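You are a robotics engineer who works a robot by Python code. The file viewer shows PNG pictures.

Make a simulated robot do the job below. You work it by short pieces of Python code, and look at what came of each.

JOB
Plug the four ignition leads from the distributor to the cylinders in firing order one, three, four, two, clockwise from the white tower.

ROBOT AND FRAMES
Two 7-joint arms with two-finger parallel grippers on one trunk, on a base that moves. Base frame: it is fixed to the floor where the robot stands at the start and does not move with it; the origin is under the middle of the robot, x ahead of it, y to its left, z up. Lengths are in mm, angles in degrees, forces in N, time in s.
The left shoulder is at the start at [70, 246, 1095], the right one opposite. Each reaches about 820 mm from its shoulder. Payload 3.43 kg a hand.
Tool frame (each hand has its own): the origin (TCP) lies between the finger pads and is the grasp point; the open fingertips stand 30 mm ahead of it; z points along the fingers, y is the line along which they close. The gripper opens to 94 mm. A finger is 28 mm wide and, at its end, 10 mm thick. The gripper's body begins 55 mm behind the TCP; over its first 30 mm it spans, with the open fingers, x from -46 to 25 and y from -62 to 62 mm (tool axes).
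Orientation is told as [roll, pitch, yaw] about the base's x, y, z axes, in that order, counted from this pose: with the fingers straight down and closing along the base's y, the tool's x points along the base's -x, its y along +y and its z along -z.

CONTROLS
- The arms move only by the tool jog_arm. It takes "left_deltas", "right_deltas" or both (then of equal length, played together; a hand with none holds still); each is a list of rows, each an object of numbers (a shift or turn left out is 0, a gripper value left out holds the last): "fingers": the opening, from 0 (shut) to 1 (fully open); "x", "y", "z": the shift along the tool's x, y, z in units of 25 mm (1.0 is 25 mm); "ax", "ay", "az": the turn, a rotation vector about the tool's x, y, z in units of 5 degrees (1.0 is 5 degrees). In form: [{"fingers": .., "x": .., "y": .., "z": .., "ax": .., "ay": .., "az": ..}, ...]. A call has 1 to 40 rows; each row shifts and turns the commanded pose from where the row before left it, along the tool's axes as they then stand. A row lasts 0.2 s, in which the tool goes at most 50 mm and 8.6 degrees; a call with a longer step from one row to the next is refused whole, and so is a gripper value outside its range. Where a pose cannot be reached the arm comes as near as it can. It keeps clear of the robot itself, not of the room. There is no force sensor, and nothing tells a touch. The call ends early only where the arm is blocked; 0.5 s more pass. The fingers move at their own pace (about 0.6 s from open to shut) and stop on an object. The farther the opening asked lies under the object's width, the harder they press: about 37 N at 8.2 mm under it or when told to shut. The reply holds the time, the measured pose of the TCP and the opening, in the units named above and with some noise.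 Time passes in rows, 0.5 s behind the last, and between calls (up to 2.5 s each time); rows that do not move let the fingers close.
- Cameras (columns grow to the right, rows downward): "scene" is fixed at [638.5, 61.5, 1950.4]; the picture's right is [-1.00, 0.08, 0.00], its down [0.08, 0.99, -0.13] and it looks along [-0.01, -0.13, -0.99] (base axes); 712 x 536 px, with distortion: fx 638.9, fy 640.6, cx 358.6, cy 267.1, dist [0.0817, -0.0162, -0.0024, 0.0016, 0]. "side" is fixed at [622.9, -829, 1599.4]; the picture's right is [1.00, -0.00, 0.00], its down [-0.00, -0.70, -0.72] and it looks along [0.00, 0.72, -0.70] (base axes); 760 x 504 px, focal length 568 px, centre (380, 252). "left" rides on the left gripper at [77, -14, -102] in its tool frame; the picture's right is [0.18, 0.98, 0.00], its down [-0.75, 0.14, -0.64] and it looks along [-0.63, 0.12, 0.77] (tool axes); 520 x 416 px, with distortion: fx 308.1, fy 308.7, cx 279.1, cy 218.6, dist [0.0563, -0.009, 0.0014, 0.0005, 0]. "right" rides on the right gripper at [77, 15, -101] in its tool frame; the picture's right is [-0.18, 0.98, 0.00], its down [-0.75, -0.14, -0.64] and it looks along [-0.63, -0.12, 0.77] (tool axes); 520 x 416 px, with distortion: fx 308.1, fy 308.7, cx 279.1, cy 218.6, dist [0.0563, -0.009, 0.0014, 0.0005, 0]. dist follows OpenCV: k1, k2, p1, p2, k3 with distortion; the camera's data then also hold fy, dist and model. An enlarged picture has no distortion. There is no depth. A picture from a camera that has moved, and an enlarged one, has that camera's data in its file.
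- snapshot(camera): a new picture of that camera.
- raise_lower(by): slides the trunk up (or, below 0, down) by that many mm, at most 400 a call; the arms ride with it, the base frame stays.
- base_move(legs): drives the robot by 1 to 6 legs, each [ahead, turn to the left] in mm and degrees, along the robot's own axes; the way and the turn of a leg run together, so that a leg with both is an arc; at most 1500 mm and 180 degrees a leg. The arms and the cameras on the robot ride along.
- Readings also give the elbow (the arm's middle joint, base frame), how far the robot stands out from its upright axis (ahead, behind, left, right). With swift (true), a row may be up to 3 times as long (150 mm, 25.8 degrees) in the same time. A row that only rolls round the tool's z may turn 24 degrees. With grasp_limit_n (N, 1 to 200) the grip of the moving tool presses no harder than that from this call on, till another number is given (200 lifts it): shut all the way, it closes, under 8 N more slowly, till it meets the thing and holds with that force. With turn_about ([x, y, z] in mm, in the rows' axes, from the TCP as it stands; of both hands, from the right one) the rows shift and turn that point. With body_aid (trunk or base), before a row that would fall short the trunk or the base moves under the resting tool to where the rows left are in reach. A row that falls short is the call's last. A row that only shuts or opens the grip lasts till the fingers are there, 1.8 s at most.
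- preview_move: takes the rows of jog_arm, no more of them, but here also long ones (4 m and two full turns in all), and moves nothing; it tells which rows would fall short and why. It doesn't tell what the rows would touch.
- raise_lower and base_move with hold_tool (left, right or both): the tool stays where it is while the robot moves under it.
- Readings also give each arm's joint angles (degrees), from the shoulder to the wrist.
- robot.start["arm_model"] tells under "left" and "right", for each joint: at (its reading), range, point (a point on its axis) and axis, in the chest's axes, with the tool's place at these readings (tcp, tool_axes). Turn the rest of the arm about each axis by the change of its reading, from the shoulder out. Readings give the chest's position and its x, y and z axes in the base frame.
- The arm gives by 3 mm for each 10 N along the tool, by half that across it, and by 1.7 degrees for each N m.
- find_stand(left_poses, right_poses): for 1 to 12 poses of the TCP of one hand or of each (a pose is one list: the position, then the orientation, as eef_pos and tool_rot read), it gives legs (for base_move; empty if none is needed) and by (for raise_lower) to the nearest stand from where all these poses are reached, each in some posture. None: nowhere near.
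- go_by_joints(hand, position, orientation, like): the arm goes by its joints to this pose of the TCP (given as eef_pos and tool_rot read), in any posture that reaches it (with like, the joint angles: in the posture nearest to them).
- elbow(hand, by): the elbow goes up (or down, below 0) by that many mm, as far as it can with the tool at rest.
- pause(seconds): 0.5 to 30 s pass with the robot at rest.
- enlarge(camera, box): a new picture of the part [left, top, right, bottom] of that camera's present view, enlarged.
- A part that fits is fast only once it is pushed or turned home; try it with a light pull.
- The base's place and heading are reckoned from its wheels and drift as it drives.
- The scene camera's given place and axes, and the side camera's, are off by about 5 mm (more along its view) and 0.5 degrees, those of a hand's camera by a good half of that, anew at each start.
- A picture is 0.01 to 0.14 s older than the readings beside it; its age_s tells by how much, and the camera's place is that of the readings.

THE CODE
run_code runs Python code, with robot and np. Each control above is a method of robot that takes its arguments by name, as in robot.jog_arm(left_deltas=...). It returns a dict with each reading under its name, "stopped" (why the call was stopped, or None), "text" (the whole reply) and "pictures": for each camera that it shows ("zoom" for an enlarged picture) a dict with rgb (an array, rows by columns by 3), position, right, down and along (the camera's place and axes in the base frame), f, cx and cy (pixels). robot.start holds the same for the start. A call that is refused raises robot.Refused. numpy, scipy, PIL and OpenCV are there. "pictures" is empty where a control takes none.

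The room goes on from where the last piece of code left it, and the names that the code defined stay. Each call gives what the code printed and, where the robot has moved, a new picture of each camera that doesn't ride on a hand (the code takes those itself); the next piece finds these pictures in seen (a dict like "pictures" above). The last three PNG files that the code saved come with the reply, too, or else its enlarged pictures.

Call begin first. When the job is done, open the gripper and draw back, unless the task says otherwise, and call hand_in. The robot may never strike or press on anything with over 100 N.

Request:
begin()

```text
The code runs in /workdir/runs/start0.
time_s: 0.0
left_eef_pos: [523.4, 136.3, 1139.4]
left_tool_rot: [0.0, 0.0, -0.1]
left_grip_width: 93.9
left_joint angles: [148.6, 16.6, 41.0, 78.2, 1.0, -104.5, 66.8]
left_elbow: [237.3, 311.2, 1326.4]
right_eef_pos: [351.2, -236.7, 1175.3]
right_tool_rot: [0.1, 0.0, 0.1]
right_grip_width: 93.6
right_joint angles: [169.6, 53.9, 49.0, 114.1, 3.0, -127.0, 93.8]
right_elbow: [122.6, -466.6, 1276.9]
trunk travel left (down, up): [-675.0, 165.0]
robot x, y, heading: [-3.4, 1.0, 0.1]
stands out: [581.0, 272.0, 388.0, 545.0]
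chest position: [-0.6, -0.3, 1094.8]
chest axes: [[1.0, 0.0, -0.0001], [0.0, 1.0, 0.0001], [0.0001, -0.0001, 1.0]]
at 0 s; pictures: scene, side
```

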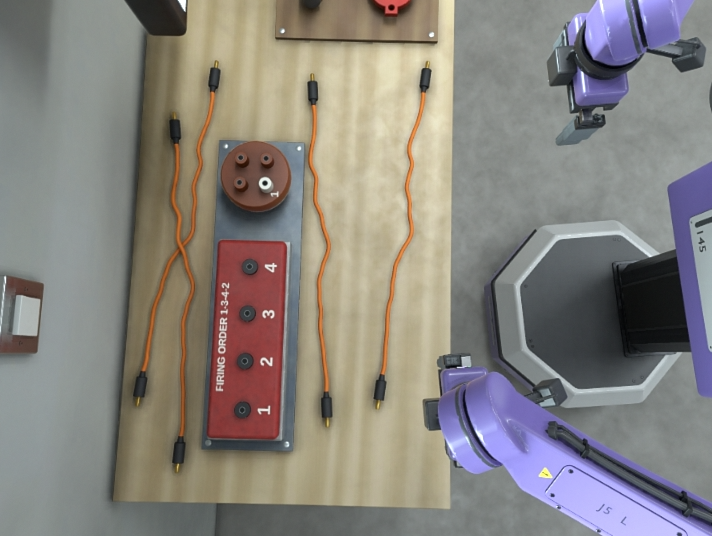

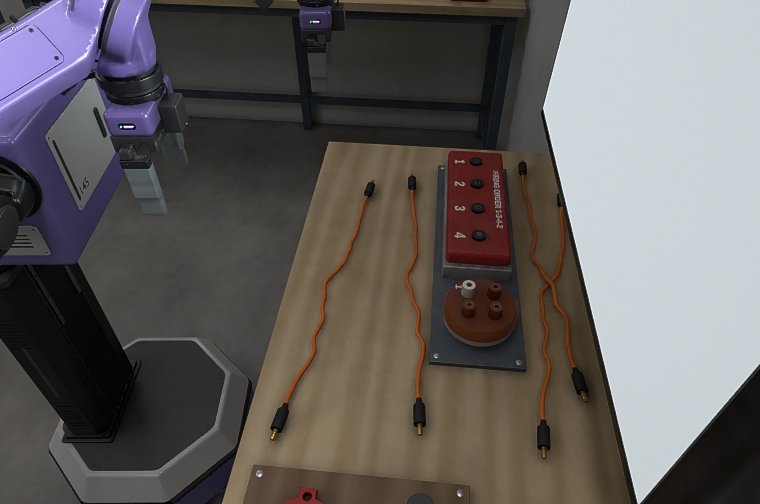

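```python
import json
from PIL import Image
print({k:(v if k not in('pictures','arm_model','text') else '...') for k,v in robot.start.items()})
print(robot.start['arm_model'])
for k,p in robot.start['pictures'].items():
    print(k,{a:(b if a!='rgb' else b.shape) for a,b in p.items()})
r=robot.enlarge(camera='scene',box=[190,120,330,225]); 
print({a:(b if a!='rgb' else b.shape) for a,b in r['pictures']['zoom'].items()})
r=robot.enlarge(camera='side',box=[420,255,540,345])
r=robot.enlarge(camera='scene',box=[100,220,420,480])
```

```text
{'stopped': None, 'text': '...', 'time_s': 0.0, 'left_eef_pos': [523.4, 136.3, 1139.4], 'left_tool_rot': [0.0, 0.0, -0.1], 'left_grip_width': 93.9, 'left_joint angles': [148.6, 16.6, 41.0, 78.2, 1.0, -104.5, 66.8], 'left_elbow': [237.3, 311.2, 1326.4], 'right_eef_pos': [351.2, -236.7, 1175.3], 'right_tool_rot': [0.1, 0.0, 0.1], 'right_grip_width': 93.6, 'right_joint angles': [169.6, 53.9, 49.0, 114.1, 3.0, -127.0, 93.8], 'right_elbow': [122.6, -466.6, 1276.9], 'trunk travel left (down, up)': [-675.0, 165.0], 'robot x, y, heading': [-3.4, 1.0, 0.1], 'stands out': [581.0, 272.0, 388.0, 545.0], 'chest position': [-0.6, -0.3, 1094.8], 'chest axes': [[1.0, 0.0, -0.0001], [0.0, 1.0, 0.0001], [0.0001, -0.0001, 1.0]], 'pictures': '...', 'arm_model': '...'}
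{'left': {'at': [148.56, 16.62, 41.02, 78.22, 1.04, -104.53, 66.84], 'range': [[-66.0, 170.0], [-23.0, 147.0], [-147.0, 147.0], [2.0, 144.0], [-164.0, 164.0], [-164.0, 164.0], [-172.0, 172.0]], 'point': [[69.9, 177.2, 0.1], [69.9, 246.4, 0.1], [113.3, 271.2, 71.1], [236.6, 310.5, 229.9], [335.2, 263.0, 248.4], [523.5, 136.3, 234.5], [523.6, 136.3, 179.5]], 'axis': [[0.0, -1.0, 0.0001], [-0.8533, 0.0, 0.5215], [-0.4997, -0.2861, -0.8176], [0.4474, 0.723, -0.5264], [-0.8281, 0.5572, 0.0614], [-0.7963, -0.3408, 0.4998], [-0.0006, 0.0002, 1.0]], 'slides': [False, False, False, False, False, False, False], 'tcp': [523.7, 136.3, 44.5], 'tool_axes': [[-1.0, -0.0004, -0.0006], [-0.0004, 1.0, -0.0002], [0.0006, -0.0002, -1.0]]}, 'right': {'at': [169.6, 53.86, 49.03, 114.1, 2.97, -127.04, 93.83], 'range': [[-66.0, 170.0], [-23.0, 147.0], [-147.0, 147.0], [2.0, 144.0], [-164.0, 164.0], [-164.0, 164.0], [-172.0, 172.0]], 'point': [[69.9, -177.0, 0.1], [69.9, -246.2, 0.1], [79.1, -316.3, 50.5], [123.1, -466.8, 182.4], [204.2, -404.5, 225.6], [351.1, -237.0, 271.6], [351.1, -237.0, 216.6]], 'axis': [[0.0, -1.0, 0.0001], [0.9836, 0.0, -0.1804], [0.1064, -0.8075, 0.5802], [-0.6471, 0.3868, 0.657], [0.6457, 0.7362, 0.2025], [0.8643, 0.0587, -0.4995], [0.0007, 0.0007, -1.0]], 'slides': [False, False, False, False, False, False, False], 'tcp': [351.2, -236.9, 81.6], 'tool_axes': [[-1.0, -0.0006, -0.0007], [-0.0006, 1.0, 0.0007], [0.0007, 0.0007, -1.0]]}}
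scene {'position': array([ 638.5,   61.5, 1950.4]), 'right': array([-0.9966,  0.0823,  0.    ]), 'down': array([ 0.0816,  0.9881, -0.1304]), 'along': array([-0.0107, -0.13  , -0.9915]), 'f': 638.9, 'cx': 358.6, 'cy': 267.1, 'fy': 640.6, 'dist': array([ 0.0817, -0.0162, -0.0024,  0.0016,  0.    ]), 'model': 'radial', 'age_s': 0.032, 'rgb': (536, 712, 3)}
right {'position': array([ 273.8, -222.2, 1277.9]), 'right': array([0.1836, 0.983 , 0.0011]), 'down': array([ 0.7537, -0.1416,  0.6418]), 'along': array([ 0.6311, -0.1169, -0.7668]), 'f': 308.1, 'cx': 279.1, 'cy': 218.6, 'fy': 308.7, 'dist': array([ 0.0563, -0.009 ,  0.0014,  0.0005,  0.    ]), 'model': 'radial', 'age_s': 0.025, 'rgb': (416, 520, 3)}
left {'position': array([ 446.7,  120.8, 1240.4]), 'right': array([-1.842e-01,  9.829e-01, -5.000e-04]), 'down': array([0.7542, 0.1417, 0.6411]), 'along': array([ 0.6303,  0.1177, -0.7674]), 'f': 308.1, 'cx': 279.1, 'cy': 218.6, 'fy': 308.7, 'dist': array([ 0.0563, -0.009 ,  0.0014,  0.0005,  0.    ]), 'model': 'radial', 'age_s': 0.016, 'rgb': (416, 520, 3)}
side {'position': array([ 622.9, -829. , 1599.4]), 'right': array([ 1.   , -0.004,  0.   ]), 'down': array([-0.0028, -0.6981, -0.716 ]), 'along': array([ 0.0029,  0.716 , -0.6981]), 'f': 568.3, 'cx': 380.0, 'cy': 252.0, 'age_s': 0.039, 'rgb': (504, 760, 3)}
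{'position': array([ 638.5,   61.5, 1950.4]), 'right': array([-0.9966,  0.0823,  0.    ]), 'down': array([ 0.0816,  0.9881, -0.1304]), 'along': array([-0.0107, -0.13  , -0.9915]), 'f': 3265.3, 'cx': 857.4, 'cy': 748.5, 'age_s': 0.032, 'rgb': (539, 712, 3)}
at 0 s; pictures: 002_zoom.png, 003_zoom.png, 004_zoom.png
```

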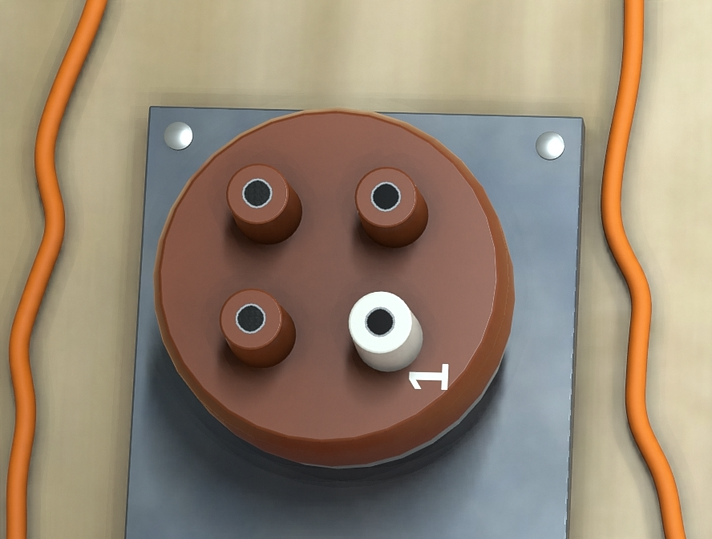

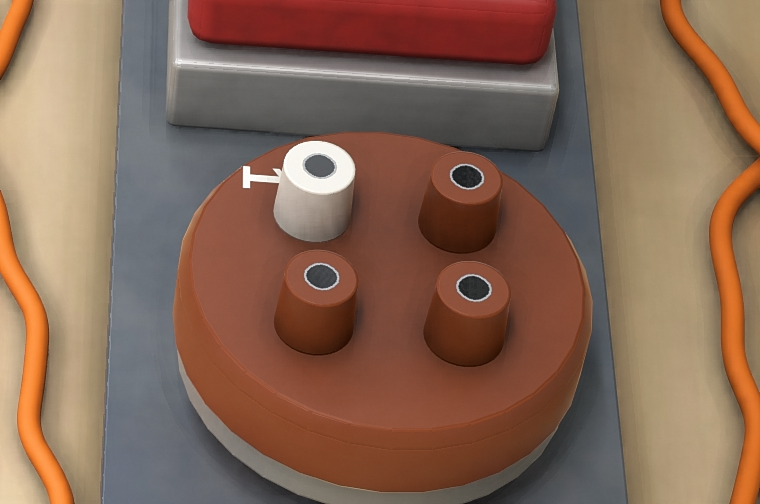

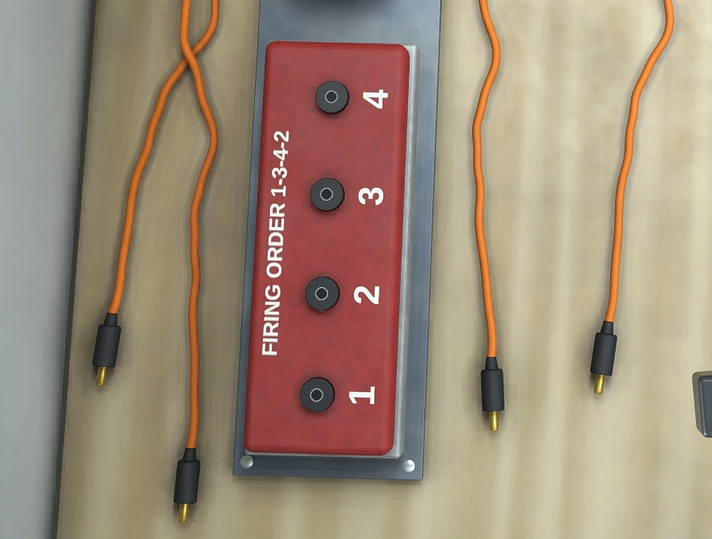

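```python
import cv2
def ray(p,u,v):
    x=(u-p['cx'])/p['f']; y=(v-p['cy'])/p.get('fy',p['f'])
    if 'dist' in p and p['dist'] is not None:
        pt=cv2.undistortPoints(np.array([[[x,y]]],float),np.eye(3),np.array(p['dist'],float))[0,0]
        x,y=pt
    d=np.array(p['right'])*x+np.array(p['down'])*y+np.array(p['along'])
    return np.array(p['position'],float),d/np.linalg.norm(d)
def onz(p,u,v,z):
    o,d=ray(p,u,v); return o+d*(z-o[2])/d[2]
def tri(*obs):
    A=np.zeros((3,3));b=np.zeros(3);rs=[]
    for p,u,v in obs:
        o,d=ray(p,u,v);M=np.eye(3)-np.outer(d,d);A+=M;b+=M@o;rs.append((o,M))
    X=np.linalg.solve(A,b)
    return X,[float(np.linalg.norm(M@(X-o))) for o,M in rs]
def proj(p,X):
    d=np.array(X,float)-np.array(p['position'])
    z=d@p['along'];x=d@p['right']/z;y=d@p['down']/z
    if 'dist' in p and p['dist'] is not None:
        k1,k2,p1,p2,k3=p['dist'];r2=x*x+y*y;c=1+k1*r2+k2*r2*r2+k3*r2**3
        x,y=x*c+2*p1*x*y+p2*(r2+2*x*x),y*c+p1*(r2+2*y*y)+2*p2*x*y
    return np.array([p['cx']+p['f']*x,p['cy']+p.get('fy',p['f'])*y])
np.set_printoptions(precision=1,suppress=True)
S0=robot.start['pictures']['scene'];D0=robot.start['pictures']['side']
Z={}
Z['a']=robot.enlarge(camera='scene',box=[150,50,330,160])['pictures']['zoom']
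Z['b']=robot.enlarge(camera='side',box=[400,350,610,470])['pictures']['zoom']
Z['c']=robot.enlarge(camera='scene',box=[140,200,230,290])['pictures']['zoom']
for n,a,b in [('white',(265,183),(468.5,285)),('c4',(249,267),(479,235)),('c1',(241.5,409),(476,161)),('pin',(312,74),(420,434)),('pin2',(428,62),(272,439)),('pin3',(217,61),(545,458)),('pin4',(174,112),(586,401))]:
    print(n,tri((S0,*a),(D0,*b)))
```

```text
white (array([ 766.9, -221.4,  933.5]), [1.2704983529495564, 1.2704983529493687])
c4 (array([803.1, -88.3, 918.8]), [1.8877078635898392, 1.8877078635900775])
c1 (array([826.7, 135.4, 919.4]), [2.934247281522683, 2.934247281523012])
pin (array([ 681.1, -434.1,  855.2]), [0.10658199742300123, 0.10658199742280576])
pin2 (array([ 472.7, -439.6,  852.9]), [0.13451346365742892, 0.13451346365744543])
pin3 (array([ 848.8, -470.5,  855.9]), [0.9250915652846833, 0.9250915652847085])
pin4 (array([ 928.9, -382.8,  855.8]), [0.06457333906242071, 0.06457333906239697])
at 0 s; pictures: 005_zoom.png, 006_zoom.png, 007_zoom.png
```

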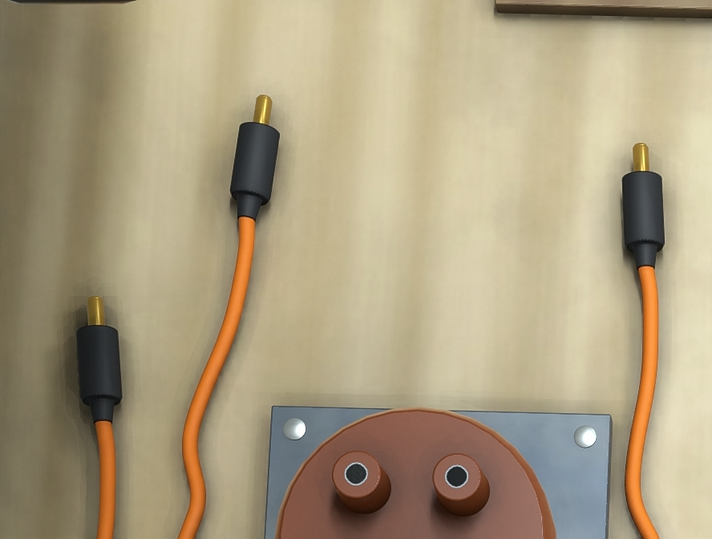

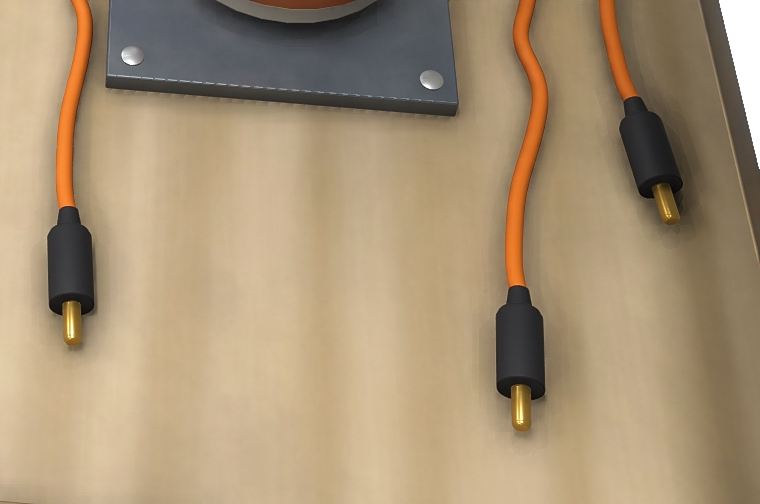

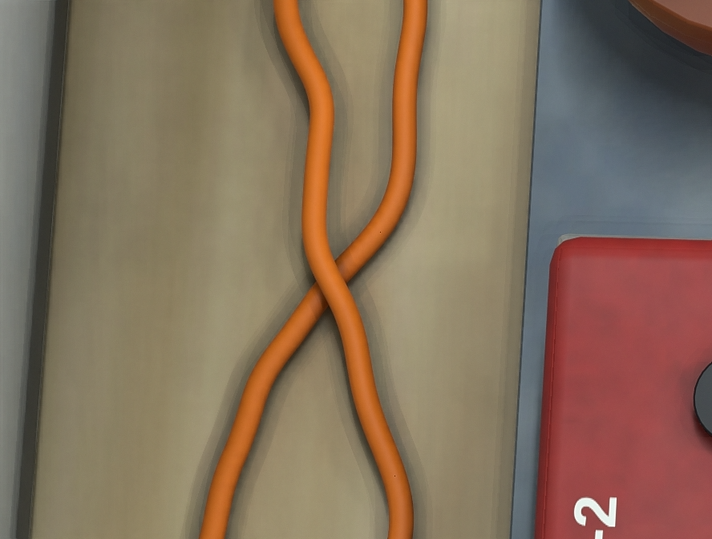

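```python
def save(p,name,scale=1):
    im=Image.fromarray(p['rgb'] if isinstance(p,dict) else p)
    if scale!=1: im=im.resize((int(im.width*scale),int(im.height*scale)),Image.LANCZOS)
    im.save(name+'.png')
save(robot.start['pictures']['left'],'l',1.5);save(robot.start['pictures']['right'],'r',1.5)
zt=846
for n,uv in [('tab near +y',(450,507)),('tab far +y',(114,500)),('tab near -y',(454,10)),('tab far -y',(147,40))]:
    print(n,onz(S0,*uv,zt))
print(tri((S0,450,507),(D0,329,142)))
for n,uv in [('A-',(426,78)),('A+',(380,390)),('B-',(313,91)),('B+',(326.5,407)),('C-',(214.5,78)),('C+',(141,386)),('D-',(175,129)),('D+',(179,452))]:
    print(n,onz(S0,*uv,855))
print('base front',onz(S0,497,290,250),onz(S0,497,290,150))
print('chest',tri((S0,668,188),(D0,80,262)))
print('panel',tri((S0,185,34),(D0,543,112)))
z=robot.enlarge(camera='side',box=[0,0,380,504])['pictures']['zoom'];save(z,'z')
```

```text
tab near +y [509.8 324.8 846. ]
tab far +y [1057.4  266.3  846. ]
tab near -y [ 416.4 -535.   846. ]
tab far -y [ 971.6 -522.4  846. ]
(array([507.4, 326.2, 840.1]), [1.6361210379864357, 1.6361210379863378])
A- [ 479.3 -409.7  855. ]
A+ [608.  128.3 855. ]
B- [ 681.8 -402.9  855. ]
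B+ [699.8 148.7 855. ]
C- [ 854.4 -439.9  855. ]
C+ [1006.    87.6  855. ]
D- [ 929.  -352.2  855. ]
D+ [947.5 199.6 855. ]
base front [258.4 -69.9 250. ] [236.1 -77.6 150. ]
chest (array([ 122.5, -158.7,  925. ]), [1.816525282908092, 1.8165252829079288])
panel (array([ 798.1, -294.3, 1284.9]), [0.1398980355091648, 0.13989803550914953])
at 0 s; pictures: l.png, r.png, z.png
```

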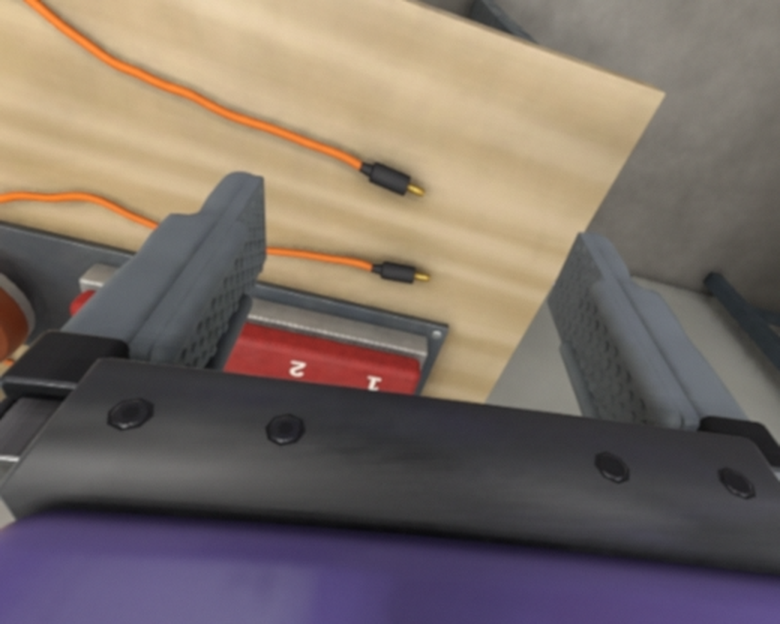

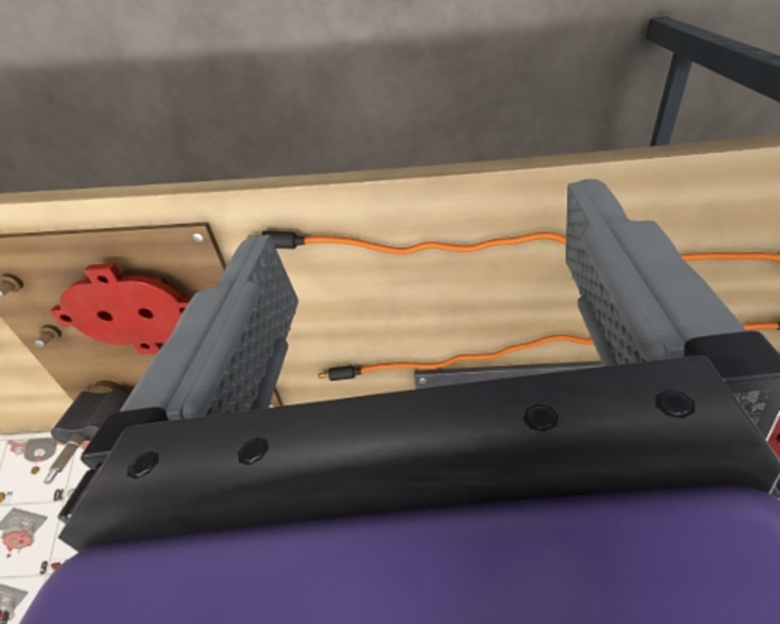

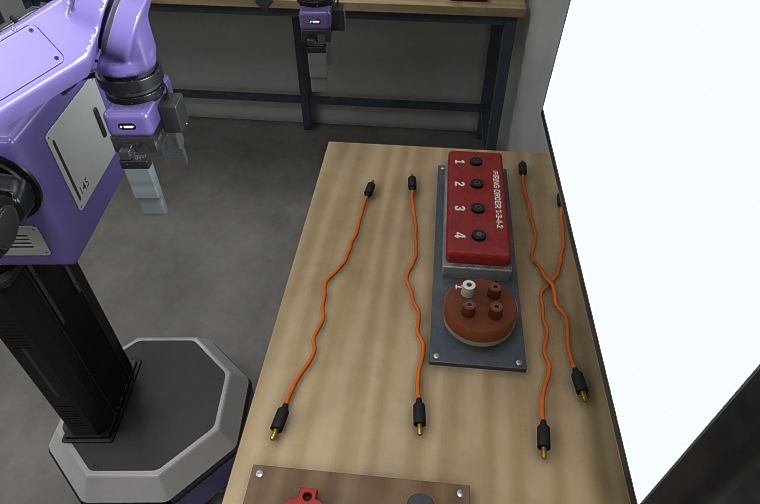

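```python
from scipy.spatial.transform import Rotation as Rot
print('wall/floor',onz(S0,216,510,0),onz(S0,216,534,0))
for uv in [(543,112),(590,310),(637,503)]: print('panel bottom',onz(D0,*uv,1285))
print('column',tri((S0,614,263),(D0,115,440)),tri((S0,624,356),(D0,139,362)))
print('base top',tri((S0,540,226),(D0,192,450)))
za=robot.enlarge(camera='scene',box=[100,0,240,105])['pictures']['zoom']
zb=robot.enlarge(camera='scene',box=[0,230,400,536])['pictures']['zoom']
zc=robot.enlarge(camera='side',box=[420,130,600,260])['pictures']['zoom']
R0=np.diag([-1.,1,-1])
def rpy2R(r): return Rot.from_euler('xyz',r,degrees=True).as_matrix()@R0
def R2rpy(R): return Rot.from_matrix(R@R0.T).as_euler('xyz',degrees=True)
AM=robot.start['arm_model']
def rodr(a,t):
    K=np.array([[0,-a[2],a[1]],[a[2],0,-a[0]],[-a[1],a[0],0]]);return np.eye(3)+np.sin(t)*K+(1-np.cos(t))*K@K
MD={}
for h in AM:
    m=AM[h];ax=np.array(m['axis']);ax/=np.linalg.norm(ax,axis=1)[:,None]
    MD[h]=(np.array(m['at']),np.array(m['point']),ax,np.array(m['tcp']),Rot.from_matrix(np.array(m['tool_axes']).T).as_matrix(),np.array(m['range']))
def fk(h,q):
    at,P,A,t,Rt,_=MD[h];R=np.eye(3);p=np.zeros(3);ps=[];axs=[]
    for i in range(7):
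        pi=R@P[i]+p;ai=R@A[i];ps.append(pi);axs.append(ai)
        Ri=rodr(ai,np.radians(q[i]-at[i]));R=Ri@R;p=Ri@(p-pi)+pi
    return R@t+p,R@Rt,np.array(ps),np.array(axs)
def ik(h,p,R,q0,it=60,marg=3):
    rg=MD[h][5];q=np.array(q0,float)
    for k in range(it):
        t,Rt,ps,axs=fk(h,q)
        e=np.r_[(p-t)/300,Rot.from_matrix(R@Rt.T).as_rotvec()]
        if np.linalg.norm(e)<1e-3: return q,True
        J=np.r_[np.cross(axs,t-ps).T/300,axs.T]
        free=np.ones(7,bool)
        for _ in range(3):
            Jf=J*free
            dq=Jf.T@np.linalg.solve(Jf@Jf.T+1e-3*np.eye(6),e)
            bad=((q<=rg[:,0]+marg+1e-6)&(dq<0))|((q>=rg[:,1]-marg-1e-6)&(dq>0))
            if not (bad&free).any():break
            free&=~bad
        dq*=min(1,0.4/np.abs(dq).max())
        q=np.clip(q+np.degrees(dq),rg[:,0]+marg,rg[:,1]-marg)
    return q,False
print(fk('left',MD['left'][0])[0])
```

```text
wall/floor [1088.3  478.3    0. ] [1091.   543.4    0. ]
panel bottom [ 797.9 -294.6 1285. ]
panel bottom [ 774.6 -566.7 1285. ]
panel bottom [ 763.6 -703.2 1285. ]
column (array([ -58.7, -117.3,  233.2]), [2.81801206580121, 2.8180120658012755]) (array([-63.6, 127.7, 224.5]), [5.857425685273161, 5.857425685273103])
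base top (array([ 177.3, -210. ,  365. ]), [16.217397308763015, 16.21739730876309])
[523.7 136.3  44.5]
at 0 s; pictures: 009_zoom.png, 010_zoom.png, 011_zoom.png
```

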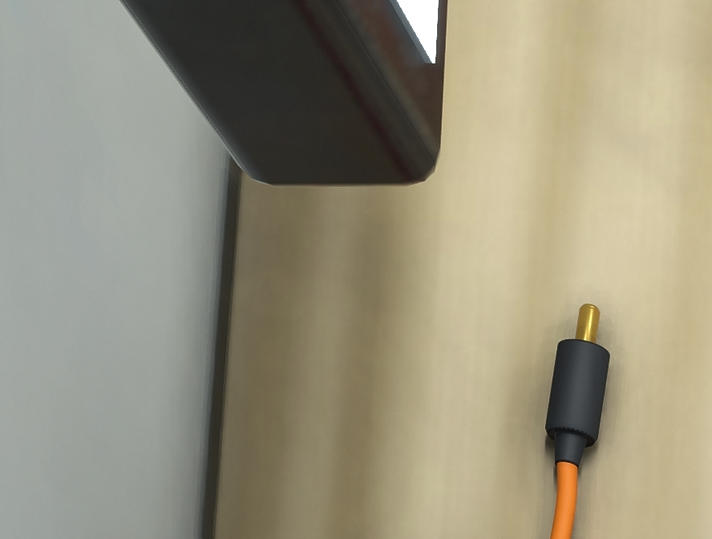

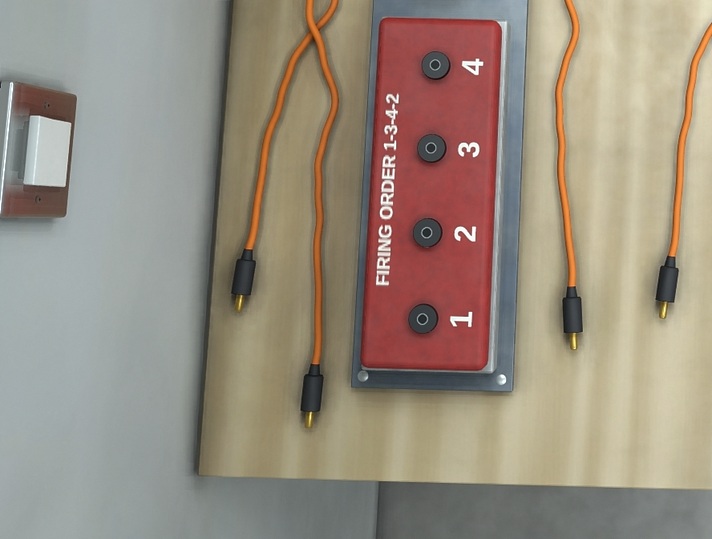

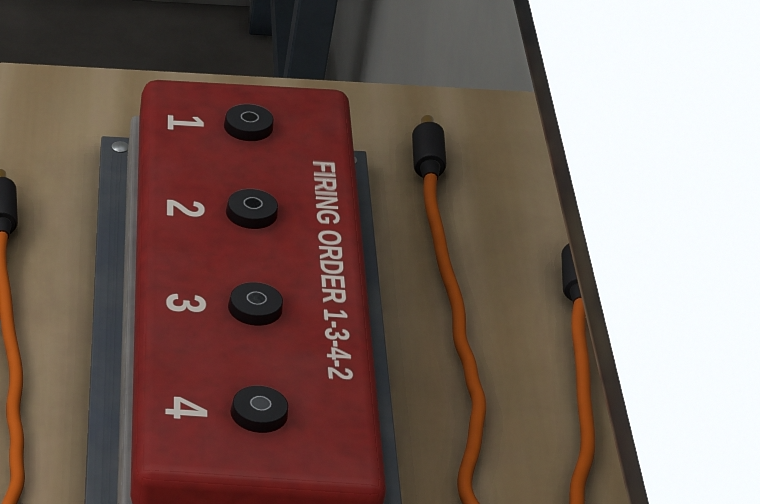

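```python
import time
def hv(deg): return np.array([np.cos(np.radians(deg)),np.sin(np.radians(deg)),0.])
EZ=np.array([0,0,1.])
def Rpick(adeg,th):
    a=hv(adeg);t=np.radians(th);z=-EZ*np.cos(t)+a*np.sin(t);x=-a*np.cos(t)-EZ*np.sin(t)
    return np.c_[x,np.cross(z,x),z]
def Rins(hd,th):
    a=hv(hd);t=np.radians(th);z=a*np.cos(t)-EZ*np.sin(t);x=EZ*np.cos(t)+a*np.sin(t)
    return np.c_[x,np.cross(z,x),z]
rng=np.random.default_rng(0)
def allik(h,p,R,st,n=14):
    Rb=Rot.from_euler('z',st[2],degrees=True).as_matrix();o=np.array([st[0],st[1],st[3]])
    pc=Rb.T@(p-o);Rc=Rb.T@R;rg=MD[h][5];out=[]
    for k in range(n):
        q0=rg[:,0]+(rg[:,1]-rg[:,0])*rng.uniform(.1,.9,7)
        q,ok=ik(h,pc,Rc,q0,it=40)
        if ok: out.append((q,Rb@fk(h,q)[2][3]+o))
    return out
st=(300,-60,-6,1130)
t0=time.time()
for n,h,p,R in [('pickC-','right',(854,-440,878),Rpick(-98,20)),('pickD-','right',(929,-352,878),Rpick(-88,20)),('pickA-','right',(479,-410,878),Rpick(-105,20)),('insT3','right',(808,-248,960),Rins(60,20)),
   ('pickD+','left',(947,200,878),Rpick(80,20)),('pickA+','left',(608,128,878),Rpick(75,20)),('insc4','left',(785,-75,945),Rins(-35,20)),('insc1','left',(807,150,945),Rins(-35,20))]:
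    s=allik(h,np.array(p,float),R,st)
    print(n,len(s))
    for q,e in s[:7]: print('   ',q.round(),e.round())
print(time.time()-t0)
```

```text
pickC- 8
    [  50.   28.  144.   76.  -37.  153. -135.] [ 546. -456.  979.]
    [ 92.  41.  74.  76.  45. 108. -86.] [ 562. -505. 1132.]
    [ 84.  42.  87.  76.  33. 115. -91.] [ 558. -508. 1105.]
    [122.  -7. -10.  76. 155.  56. -95.] [ 604. -307. 1260.]
    [ 82.  42.  90.  76.  30. 117. -93.] [ 557. -508. 1098.]
    [115.  28.  35.  76.  85.  82. -76.] [ 580. -457. 1218.]
    [  70.   41.  108.   76.   12.  128. -103.] [ 552. -502. 1059.]
pickD- 12
    [ 86.  19.  84.  52.  38. 110. -99.] [ 617. -408. 1105.]
    [  82.   19.   92.   52.   29.  114. -103.] [ 616. -409. 1092.]
    [109. -20. -21.  51.  26. -70. 109.] [ 622. -252. 1193.]
    [111. -10.  -2.  52.   3. -71. 119.] [ 625. -290. 1203.]
    [102.  11.  44.  52.  84.  88. -91.] [ 624. -377. 1172.]
    [  73.   18.  110.   52.    7.  123. -111.] [ 611. -402. 1059.]
    [ 98.  15.  57.  52. -54. -95. 145.] [ 623. -393. 1152.]
pickA- 0
insT3 9
    [113.  62.  46. 112.  21. -23.  74.] [ 468. -572. 1171.]
    [137.  18.   1. 112. 105. -63.  42.] [ 544. -421. 1311.]
    [ 129.   48.   23.  112. -134.   32. -150.] [ 495. -538. 1235.]
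    [ -63.  120. -140.  112.   30.  -24.   67.] [ 473. -567. 1184.]
    [136.   6.  -5. 112. 117. -76.  47.] [ 559. -367. 1318.]
    [137.  23.   4. 112. 100. -58.  41.] [ 537. -442. 1305.]
    [121.  57.  34. 112.  41. -26.  59.] [ 479. -560. 1200.]
pickD+ 10
    [  65.   36.  119.   70.  -86. -129.  157.] [ 643.  300. 1038.]
    [  70.   37.  110.   70.   11.  124. -110.] [ 646.  305. 1056.]
    [117.  17.  20.  69. 106.  71. -86.] [ 664.  223. 1233.]
    [116.  20.  25.  69.  99.  74. -85.] [ 664.  236. 1226.]
    [115. -18. -27.  70.  31. -58.  95.] [ 651.   76. 1224.]
    [116. -16. -24.  70.  27. -57.  97.] [ 652.   84. 1229.]
    [  58.   31.  132.   70.  -15.  136. -125.] [ 638.  285. 1011.]
pickA+ 0
insc4 3
    [  10.   28.  141.  132. -161.  -64. -135.] [477. 287. 873.]
    [ 55.  50. 100. 132. -19.  64.  55.] [ 590.  360. 1013.]
    [ 16.  33. 136. 132. -16.  64.  19.] [500. 310. 893.]
insc1 12
    [ 27.  96. 127. 134. -26.  15.  98.] [ 438.  465. 1144.]
    [151.  39. -14. 134. 136. -53.   4.] [ 545.  351. 1310.]
    [167.  71. -17. 134. -55.  25. 132.] [ 471.  448. 1206.]
    [  9.  98. 144. 134. -35.  17. 109.] [ 445.  463. 1158.]
    [ 150.  118.   14.  134. -120.  -28. -165.] [ 382.  439. 1002.]
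    [ 66.  95.  89. 134. -14.  14.  85.] [ 431.  467. 1127.]
    [  9.  98. 144. 134. 153. -17. -62.] [ 445.  463. 1158.]
1.3843863010406494
at 0 s; pictures: none, as the robot has not moved
```

```python
from scipy.spatial.transform import Slerp
def tochest(p,R,st):
    Rb=Rot.from_euler('z',st[2],degrees=True).as_matrix();o=np.array([st[0],st[1],st[3]])
    return Rb.T@(np.array(p,float)-o),Rb.T@R
def track(h,q,poses,st,n=10):
    qs=[q]
    for (p0,Ra),(p1,Rb_) in zip(poses[:-1],poses[1:]):
        sl=Slerp([0,1],Rot.from_matrix([Ra,Rb_]))
        for s in np.linspace(0,1,n+1)[1:]:
            q2,ok=ik(h,*tochest(np.array(p0)*(1-s)+np.array(p1)*s,sl(s).as_matrix(),st),q,it=25)
            if not ok or np.abs(q2-q).max()>35: return None
            q=q2;qs.append(q)
    return np.array(qs)
def check(h,pp,ad,ps,hd,st,th=20,n=16,show=3):
    Rp=Rpick(ad,th);Ri=Rins(hd,th)
    p0=np.array(pp,float)-Rp[:,2]*22;p2=np.array(ps,float)+EZ*18-Ri[:,2]*22
    poses=[(p0,Rp),(p0+EZ*90,Rp),(p2+EZ*40,Ri),(p2,Ri)]
    res=[];sols=allik(h,p0,Rp,st,n)
    rg=MD[h][5]
    for q,e in sols:
        qs=track(h,q,poses,st)
        if qs is not None:
            m=min((qs-rg[:,0]).min(),(rg[:,1]-qs).min());res.append((m,qs[0],qs[-1],e))
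    res.sort(key=lambda r:-r[0])
    print('  sols',len(sols),'ok',len(res))
    for m,a,b,e in res[:show]: print('     m',round(m),a.round(),b.round(),e.round())
for st in [(100,-40,-6,1130),(180,-40,-6,1130)]:
    print(st)
    for n,a in [('B-T1',('right',(682,-403,855),-88,(767,-221,933),70)),('A-T2',('right',(479,-410,855),-105,(763,-262,933),70)),('A+c2',('left',(608,128,855),75,(819,60,919),-35)),('B+c1',('left',(700,149,855),90,(827,135,919),-35))]:
        print(n);check(*a,st)
for st in [(280,-60,-6,1130)]:
    print(st)
    for n,a in [('C-T3',('right',(854,-440,855),-98,(808,-226,933),80)),('D-T4',('right',(929,-352,855),-88,(804,-267,933),70)),('D+c4',('left',(947,200,855),80,(803,-88,919),-45)),('C+c3',('left',(950,88,855),75,(811,-14,919),-45))]:
        print(n);check(*a,st)
```

```text
(100, -40, -6, 1130)
B-T1
  sols 12 ok 12
     m 29 [120.   6.  10.  71. -23. -63. 125.] [ 96.  32.  57.  57.  29. -62.  94.] [ 405. -343. 1248.]
     m 27 [ 95.  34.  68.  71.  51. 100. -91.] [ 65.  33. 120.  57. 111.  71. -97.] [ 382. -459. 1142.]
     m 20 [ 99.  33.  62.  71. -64. -97. 150.] [ 74.  36. 101.  57. -14. -65. 114.] [ 384. -454. 1155.]
A-T2
  sols 11 ok 10
     m 22 [ 92.  67.  74. 120.  35. 118. -67.] [  66.   36.  118.   54.  114.   75. -102.] [ 256. -561. 1128.]
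     m 22 [ 88.  67.  79. 120.  33. 120. -68.] [  64.   35.  123.   54.  109.   77. -101.] [ 254. -561. 1120.]
     m 5 [142.  26.  11. 120. -54. -60. 167.] [ 90.  37.  68.  54.  19. -68. 100.] [ 314. -435. 1319.]
A+c2
  sols 9 ok 8
     m 36 [117.  32.  45. 106.  69.  87. -59.] [74. 53. 91. 92. 28. 16. 47.] [ 446.  306. 1229.]
     m 25 [133.  10.  23. 106. 102.  60. -57.] [119.  32.  27.  92. 138. -27.  -1.] [ 428.  213. 1304.]
     m 12 [136.  -1.  15. 106. 120.  50. -62.] [109.  43.  44.  92. 148. -18. -29.] [ 413.  164. 1320.]
B+c1
  sols 11 ok 11
     m 49 [108.  26.  49.  77.  74.  93. -67.] [82. 60. 81. 89. 71.  5. 13.] [ 468.  274. 1195.]
     m 44 [100.  31.  62.  77.  58. 103. -71.] [ 67.  60. 102.  89.  74.  13.  -2.] [ 468.  294. 1161.]
     m 36 [118.  13.  27.  77. 101.  77. -67.] [ 96.  58.  62.  89. 119.  -3. -23.] [ 463.  222. 1242.]
(180, -40, -6, 1130)
B-T1
  sols 10 ok 9
     m 26 [132.   5.   5.  96. -29. -49. 128.] [104.  48.  53.  85.  24. -48.  86.] [ 454. -337. 1303.]
     m 20 [ 91.  50.  77.  96.  38. 110. -86.] [ 52.  48. 127.  85. 110.  62. -85.] [ 409. -517. 1126.]
     m 18 [133.  -5.  -2.  96. -14. -43. 115.] [109.  44.  44.  85.  35. -50.  80.] [ 458. -292. 1303.]
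A-T2
  sols 8 ok 2
     m 5 [127.  74.  36. 137.  41. 108. -55.] [  87.   56.   78.   83.  152.   55. -107.] [ 286. -574. 1169.]
     m 3 [ 27.  76. 139. 137.   9. 139. -81.] [ 42.  45. 144.  83.  98.  74. -89.] [ 256. -573. 1059.]
A+c2
  sols 7 ok 7
     m 13 [143.   1.  19. 123. -44. -46. 158.] [129.  34.  18. 112. -48.  39. 151.] [ 468.  171. 1346.]
     m 12 [144.  -2.  18. 123. -41. -44. 155.] [128.  37.  21. 112. -46.  37. 147.] [ 464.  159. 1349.]
     m 3 [148. -14.  14. 123. 139.  35. -60.] [122.  46.  30. 112. 157. -32. -29.] [ 440.  104. 1351.]
B+c1
code4:40: RuntimeWarning: divide by zero encountered in scalar divide
  dq*=min(1,0.4/np.abs(dq).max())
  sols 8 ok 8
     m 32 [125.  21.  30. 100.  91.  75. -51.] [ 81.  73.  80. 110.  13.  11.  65.] [ 522.  264. 1269.]
     m 20 [ 89.  44.  79. 100.  37. 119. -68.] [ 41.  69. 127. 110.  45.  19.  19.] [ 521.  353. 1120.]
     m 16 [132.   6.  16. 100. -32. -60. 156.] [123.  61.  30. 110. -53.  19. 144.] [ 509.  193. 1304.]
(280, -60, -6, 1130)
C-T3
  sols 10 ok 9
     m 35 [ 96.  35.  67.  69.  53. 102. -85.] [ 61.  56. 111.  93. 124.  63. -95.] [ 561. -481. 1144.]
     m 22 [107.  28.  46.  69.  75.  89. -80.] [  80.   58.   86.   93.  142.   57. -104.] [ 569. -458. 1188.]
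     m 9 [117. -14. -19.  69.  20. -60. 109.] [123.  34.  21.  93.  59. -64.  67.] [ 594. -280. 1233.]
D-T4
  sols 8 ok 8
     m 26 [ 94.   9.  58.  39. -52. -97. 141.] [ 77.  67.  88. 100. -11. -48. 107.] [ 611. -361. 1134.]
     m 21 [  89.   11.   72.   39.  -63. -102.  144.] [ 64.  66. 104. 100. -19. -51. 113.] [ 609. -369. 1117.]
     m 20 [103.  -3.  19.  39. -17. -82. 129.] [108.  62.  50. 100.  15. -45.  87.] [ 613. -319. 1166.]
D+c4
  sols 10 ok 6
     m 15 [114.  -8. -14.  62.  11. -62. 107.] [ 97.  49.  60. 127. -18.  43.  89.] [ 644.  118. 1223.]
     m 15 [109.  21.  34.  62.  90.  81. -89.] [ 83.  53.  74. 127. -12.  42.  76.] [ 652.  239. 1197.]
     m 9 [112. -13. -23.  62.  25. -62. 101.] [ 88.  52.  70. 127. -14.  42.  80.] [ 641.   94. 1214.]
C+c3
  sols 9 ok 9
     m 12 [ 95.  16.  63.  54.  61.  99. -91.] [ 53.  68. 105. 129.   6.  30.  52.] [ 665.  203. 1143.]
     m 12 [ 98.  14.  56.  54.  69.  95. -90.] [ 63.  68.  95. 129.   1.  29.  60.] [ 665.  195. 1155.]
     m 12 [102.  11.  46.  54.  81.  89. -89.] [ 74.  68.  83. 129.  -4.  29.  69.] [ 663.  183. 1171.]
at 0 s; pictures: none, as the robot has not moved
```

```python
import warnings;warnings.filterwarnings('ignore')
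LAST={}
def upd(r):
    LAST.update({k:v for k,v in r.items() if k not in('pictures',)});return r
def pose(h,r=None):
    r=r or LAST;return np.array(r[h+'_eef_pos'],float),rpy2R(r[h+'_tool_rot'])
def stat(r=None):
    r=r or LAST
    for h in('left','right'): print(h,r[h+'_eef_pos'],r[h+'_tool_rot'],r[h+'_grip_width'],r[h+'_joint angles'],r[h+'_elbow'])
    print('base',r['robot x, y, heading'],'chest',r['chest position'],'stopped',r['stopped'],'t',r['time_s'])
def mkrows(p0,Ra,p1,Rb,v=20,w=5,ease=True):
    d=np.array(p1,float)-p0;rv=Rot.from_matrix(Ra.T@Rb).as_rotvec()
    n=max(1,int(np.ceil(max(np.linalg.norm(d)/v,np.degrees(np.linalg.norm(rv))/w))))
    wts=np.ones(n)
    if ease and n>=3: wts=np.r_[.5,np.ones(n-1),.5]
    wts/=wts.sum();rows=[];R=Ra.copy()
    for s in wts:
        l=R.T@d*s/25;a=np.degrees(rv)*s/5
        rows.append(dict(x=float(l[0]),y=float(l[1]),z=float(l[2]),ax=float(a[0]),ay=float(a[1]),az=float(a[2])))
        R=R@Rot.from_rotvec(rv*s).as_matrix()
    return rows
def play(h,rows,**kw):
    for i in range(0,len(rows),40):
        r=upd(robot.jog_arm(**{h+'_deltas':rows[i:i+40]},**kw))
        if r['stopped']: print('STOPPED',r['stopped']);break
    return r
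def pathrows(h,poses,v=20,w=5):
    p,R=pose(h);rows=[]
    for p1,R1 in poses:
        R1=R if R1 is None else R1
        rows+=mkrows(p,R,p1,R1,v,w);p,R=np.array(p1,float),R1
    return rows
def go(h,p,R=None,v=20,w=5,fingers=None,**kw):
    rows=pathrows(h,[(p,R)],v,w)
    if fingers is not None: rows[0]['fingers']=fingers
    r=play(h,rows,**kw);p1,R1=pose(h)
    print(h,'at',p1,'err',p1-p,'rot err',None if R is None else round(np.degrees(Rot.from_matrix(R1@R.T).magnitude()),2),'w',r[h+'_grip_width'],'q',np.round(r[h+'_joint angles']))
    return r
def prev(h,poses):
    rows=pathrows(h,poses,45,8)
    if len(rows)>40: rows=pathrows(h,poses,100,20)
    r=robot.preview_move(**{h+'_deltas':rows});print(r['text']);return r
r=upd(robot.base_move(legs=[[0,-6.1],[125,0]]));stat();print(r['text']);print(r['pictures'].keys())
r=robot.snapshot(camera='right');print(r['text']);print(r.keys())
```

```text
left [661.5, 66.2, 1139.9] [0.0, -0.1, -5.9] 93.9 [148.6, 16.6, 41.0, 78.2, 1.1, -104.6, 66.8] [394.2, 271.2, 1325.7]
right [452.4, -286.4, 1176.6] [0.0, -0.1, -6.0] 93.6 [169.7, 53.9, 49.0, 114.1, 3.0, -127.0, 93.8] [200.6, -489.2, 1275.8]
base [124.6, -15.2, -6.1] chest [125.9, -13.5, 1095.3] stopped None t 2.5
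time_s: 2.5
left_eef_pos: [661.5, 66.2, 1139.9]
left_tool_rot: [0.0, -0.1, -5.9]
left_grip_width: 93.9
left_joint angles: [148.6, 16.6, 41.0, 78.2, 1.1, -104.6, 66.8]
left_elbow: [394.2, 271.2, 1325.7]
right_eef_pos: [452.4, -286.4, 1176.6]
right_tool_rot: [0.0, -0.1, -6.0]
right_grip_width: 93.6
right_joint angles: [169.7, 53.9, 49.0, 114.1, 3.0, -127.0, 93.8]
right_elbow: [200.6, -489.2, 1275.8]
trunk travel left (down, up): [-675.0, 165.0]
robot x, y, heading: [124.6, -15.2, -6.1]
stands out: [580.0, 272.0, 388.0, 546.0]
chest position: [125.9, -13.5, 1095.3]
chest axes: [[0.9944, -0.1058, 0.0007], [0.1058, 0.9944, 0.0002], [-0.0007, -0.0001, 1.0]]
dict_keys([])
taken
dict_keys(['stopped', 'text', 'taken', 'pictures'])
at 2 s; pictures: scene, side
```

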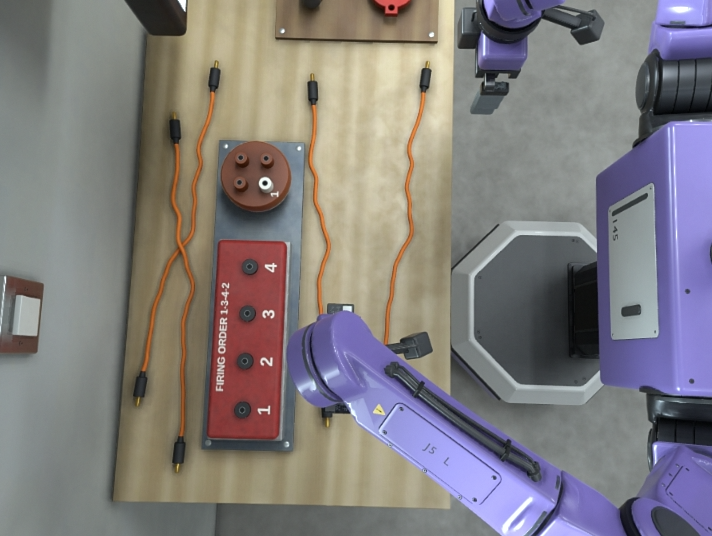

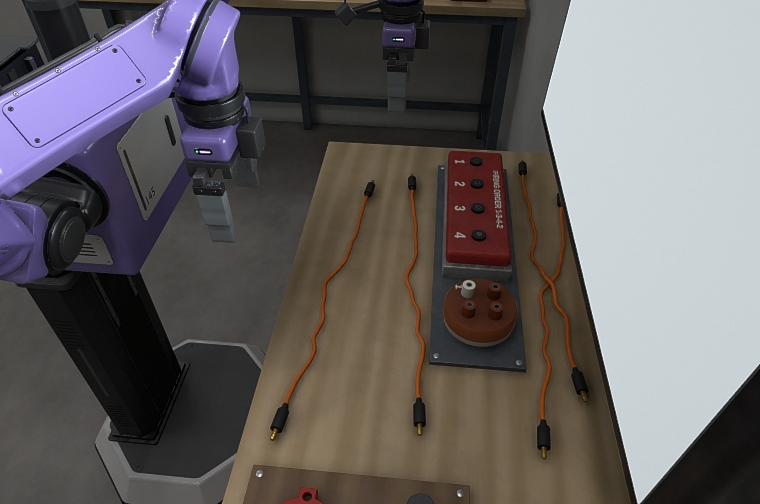

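```python
za=robot.enlarge(camera='side',box=[110,40,340,260])['pictures']['zoom']
zb=robot.enlarge(camera='scene',box=[440,0,620,130])['pictures']['zoom']
p=robot.snapshot(camera='right')['pictures']['right'];save(p,'r',1.5);save(za,'a');save(zb,'b')
print(p['position'],pose('right')[1].T@(p['position']-pose('right')[0]))
print(tri((S0,391,9),(D0,308,494)),tri((S0,311,0),(D0,420,500)))
```

```text
[ 374.9 -264.  1279.4] [  79.2   14.2 -102.9]
(array([ 533.1, -528.3,  880. ]), [0.12689309405114613, 0.12689309405141397]) (array([ 672. , -544.6,  900.3]), [0.7691982812224143, 0.7691982812224978])
at 2 s; pictures: r.png, a.png, b.png
```

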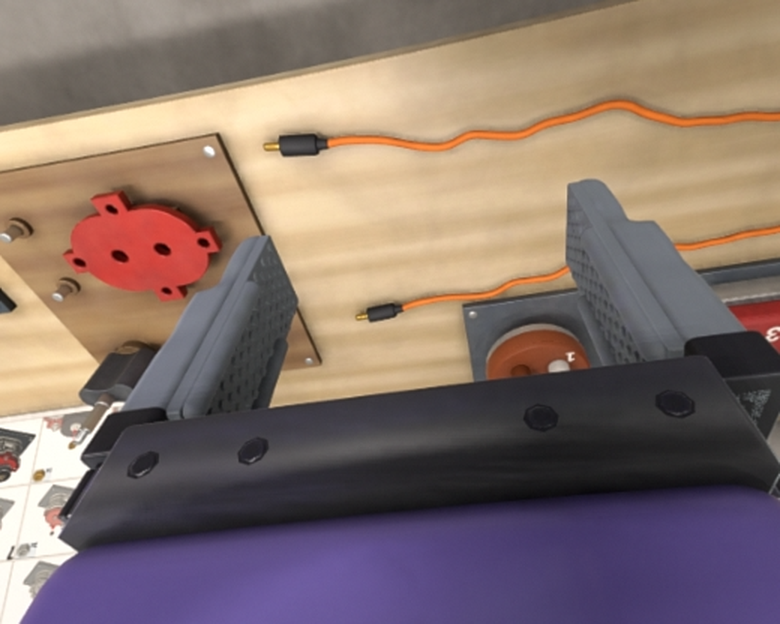

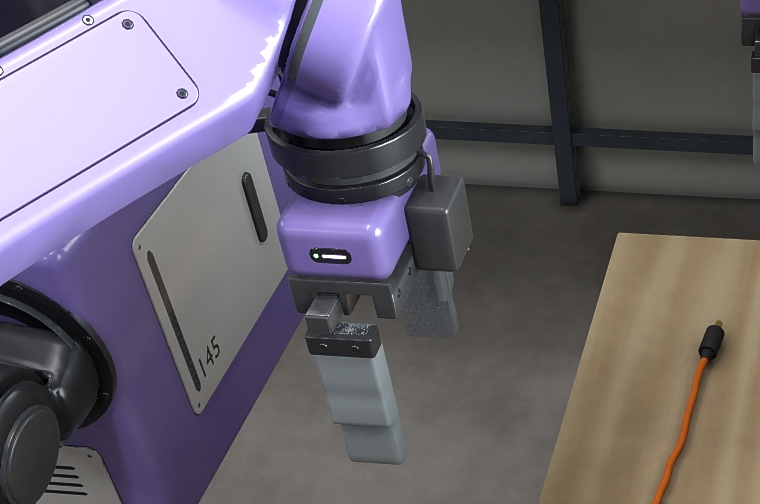

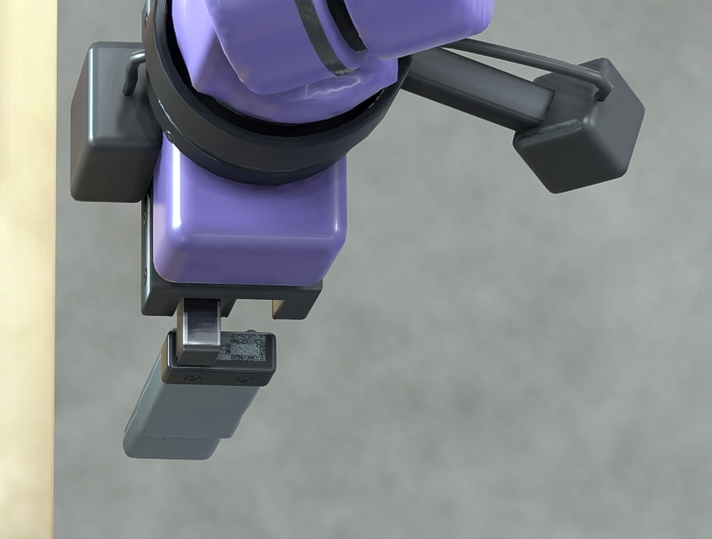

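```python
np.set_printoptions(precision=2,suppress=True)
P=[];C=[];A=[]
for i in range(6):
    r=upd(robot.pause(seconds=0.5));P.append(r['right_eef_pos']+r['right_tool_rot'])
for i in range(6):
    p=robot.snapshot(camera='right')['pictures']['right'];C.append(p['position']);A.append(p['along']*57.3)
print(np.array(P),np.array(C),np.array(A),sep='\n')
Rp=Rpick(-88,20);p0=np.array([682,-403,855])-Rp[:,2]*22
Ri=Rins(70,20);p2=np.array([767,-221,951])-Ri[:,2]*22
prev('right',[(p0+EZ*120,Rp),(p0,Rp),(p0+EZ*90,Rp),(p2+EZ*40,Ri),(p2,Ri)]);
```

```text
[[ 452.9 -286.4 1176.4    0.     0.    -6. ]
 [ 452.7 -286.4 1176.3    0.     0.    -6. ]
 [ 452.8 -286.4 1176.3    0.     0.    -6. ]
 [ 452.8 -286.4 1176.2    0.     0.    -6. ]
 [ 452.8 -286.4 1176.2    0.     0.    -6. ]
 [ 452.8 -286.4 1176.2    0.     0.    -6. ]]
[[ 375.6 -264.5 1278.5]
 [ 375.6 -264.5 1278.5]
 [ 375.6 -264.5 1278.5]
 [ 375.6 -264.5 1278.5]
 [ 375.6 -264.5 1278.5]
 [ 375.6 -264.5 1278.5]]
[[ 35.26 -10.44 -43.94]
 [ 35.26 -10.44 -43.94]
 [ 35.26 -10.44 -43.94]
 [ 35.26 -10.44 -43.94]
 [ 35.26 -10.44 -43.94]
 [ 35.26 -10.44 -43.94]]
every row is in reach
at 6 s; pictures: scene, side
```

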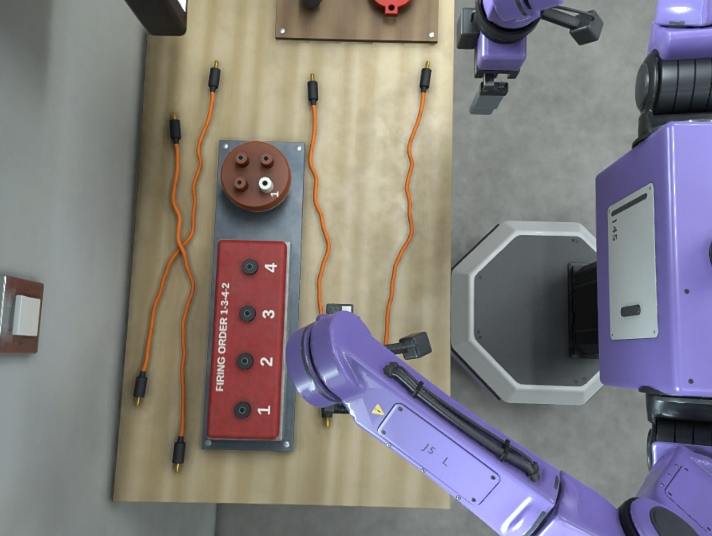

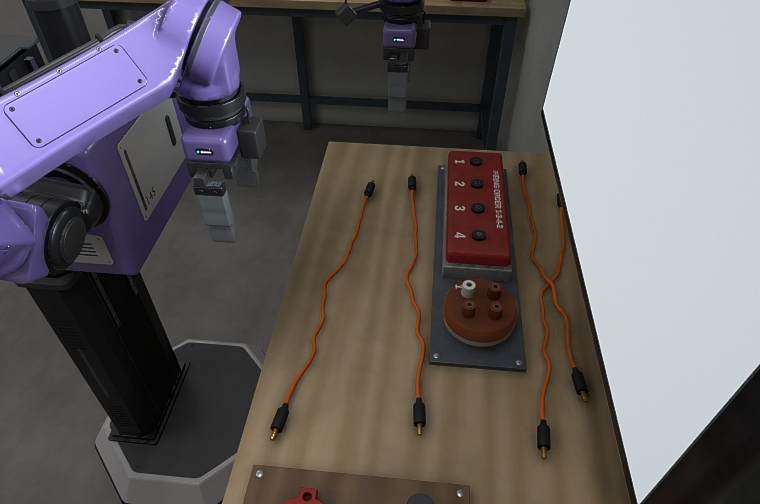

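```python
SH=[]
def snap(h,tag=None,pause=True):
    if pause: upd(robot.pause(seconds=0.5))
    p=robot.snapshot(camera=h)['pictures'][h];p=dict(p);p['tcp'],p['Rt']=pose(h);p['h']=h;p['tag']=tag;SH.append(p);return p
def zoom(h,c,half=45):
    W,H={'left':(520,416),'right':(520,416),'scene':(712,536),'side':(760,504)}[h]
    hy=half*H/W
    cx=min(max(c[0],half),W-half);cy=min(max(c[1],hy),H-hy)
    z=dict(robot.enlarge(camera=h,box=[int(round(cx-half)),int(round(cy-hy)),int(round(cx+half)),int(round(cy+hy))])['pictures']['zoom'])
    z['h']=h
    if h in('left','right'): z['tcp'],z['Rt']=pose(h)
    return z
go('right',p0+EZ*100,Rp,v=25,w=6)
p=snap('right');save(p,'r',1.5);stat()
```

```text
right at [ 680.8 -395.8  974.9] err [-0.94 -0.32 -0.77] rot err 0.28 w 93.6 q [131.  30.  36.  81. -40. -93. 141.]
left [663.2, 66.3, 1139.9] [0.0, 0.0, -5.9] 93.9 [148.6, 16.6, 41.0, 78.1, 1.1, -104.7, 66.8] [394.9, 267.2, 1322.5]
right [681.0, -395.7, 974.6] [0.2, -20.3, -88.1] 93.6 [130.7, 30.4, 35.7, 80.9, -40.6, -93.0, 141.3] [370.2, -419.9, 1243.9]
base [124.5, -15.2, -6.1] chest [127.4, -13.8, 1094.4] stopped None t 9.6
at 10 s; pictures: scene, side, r.png
```

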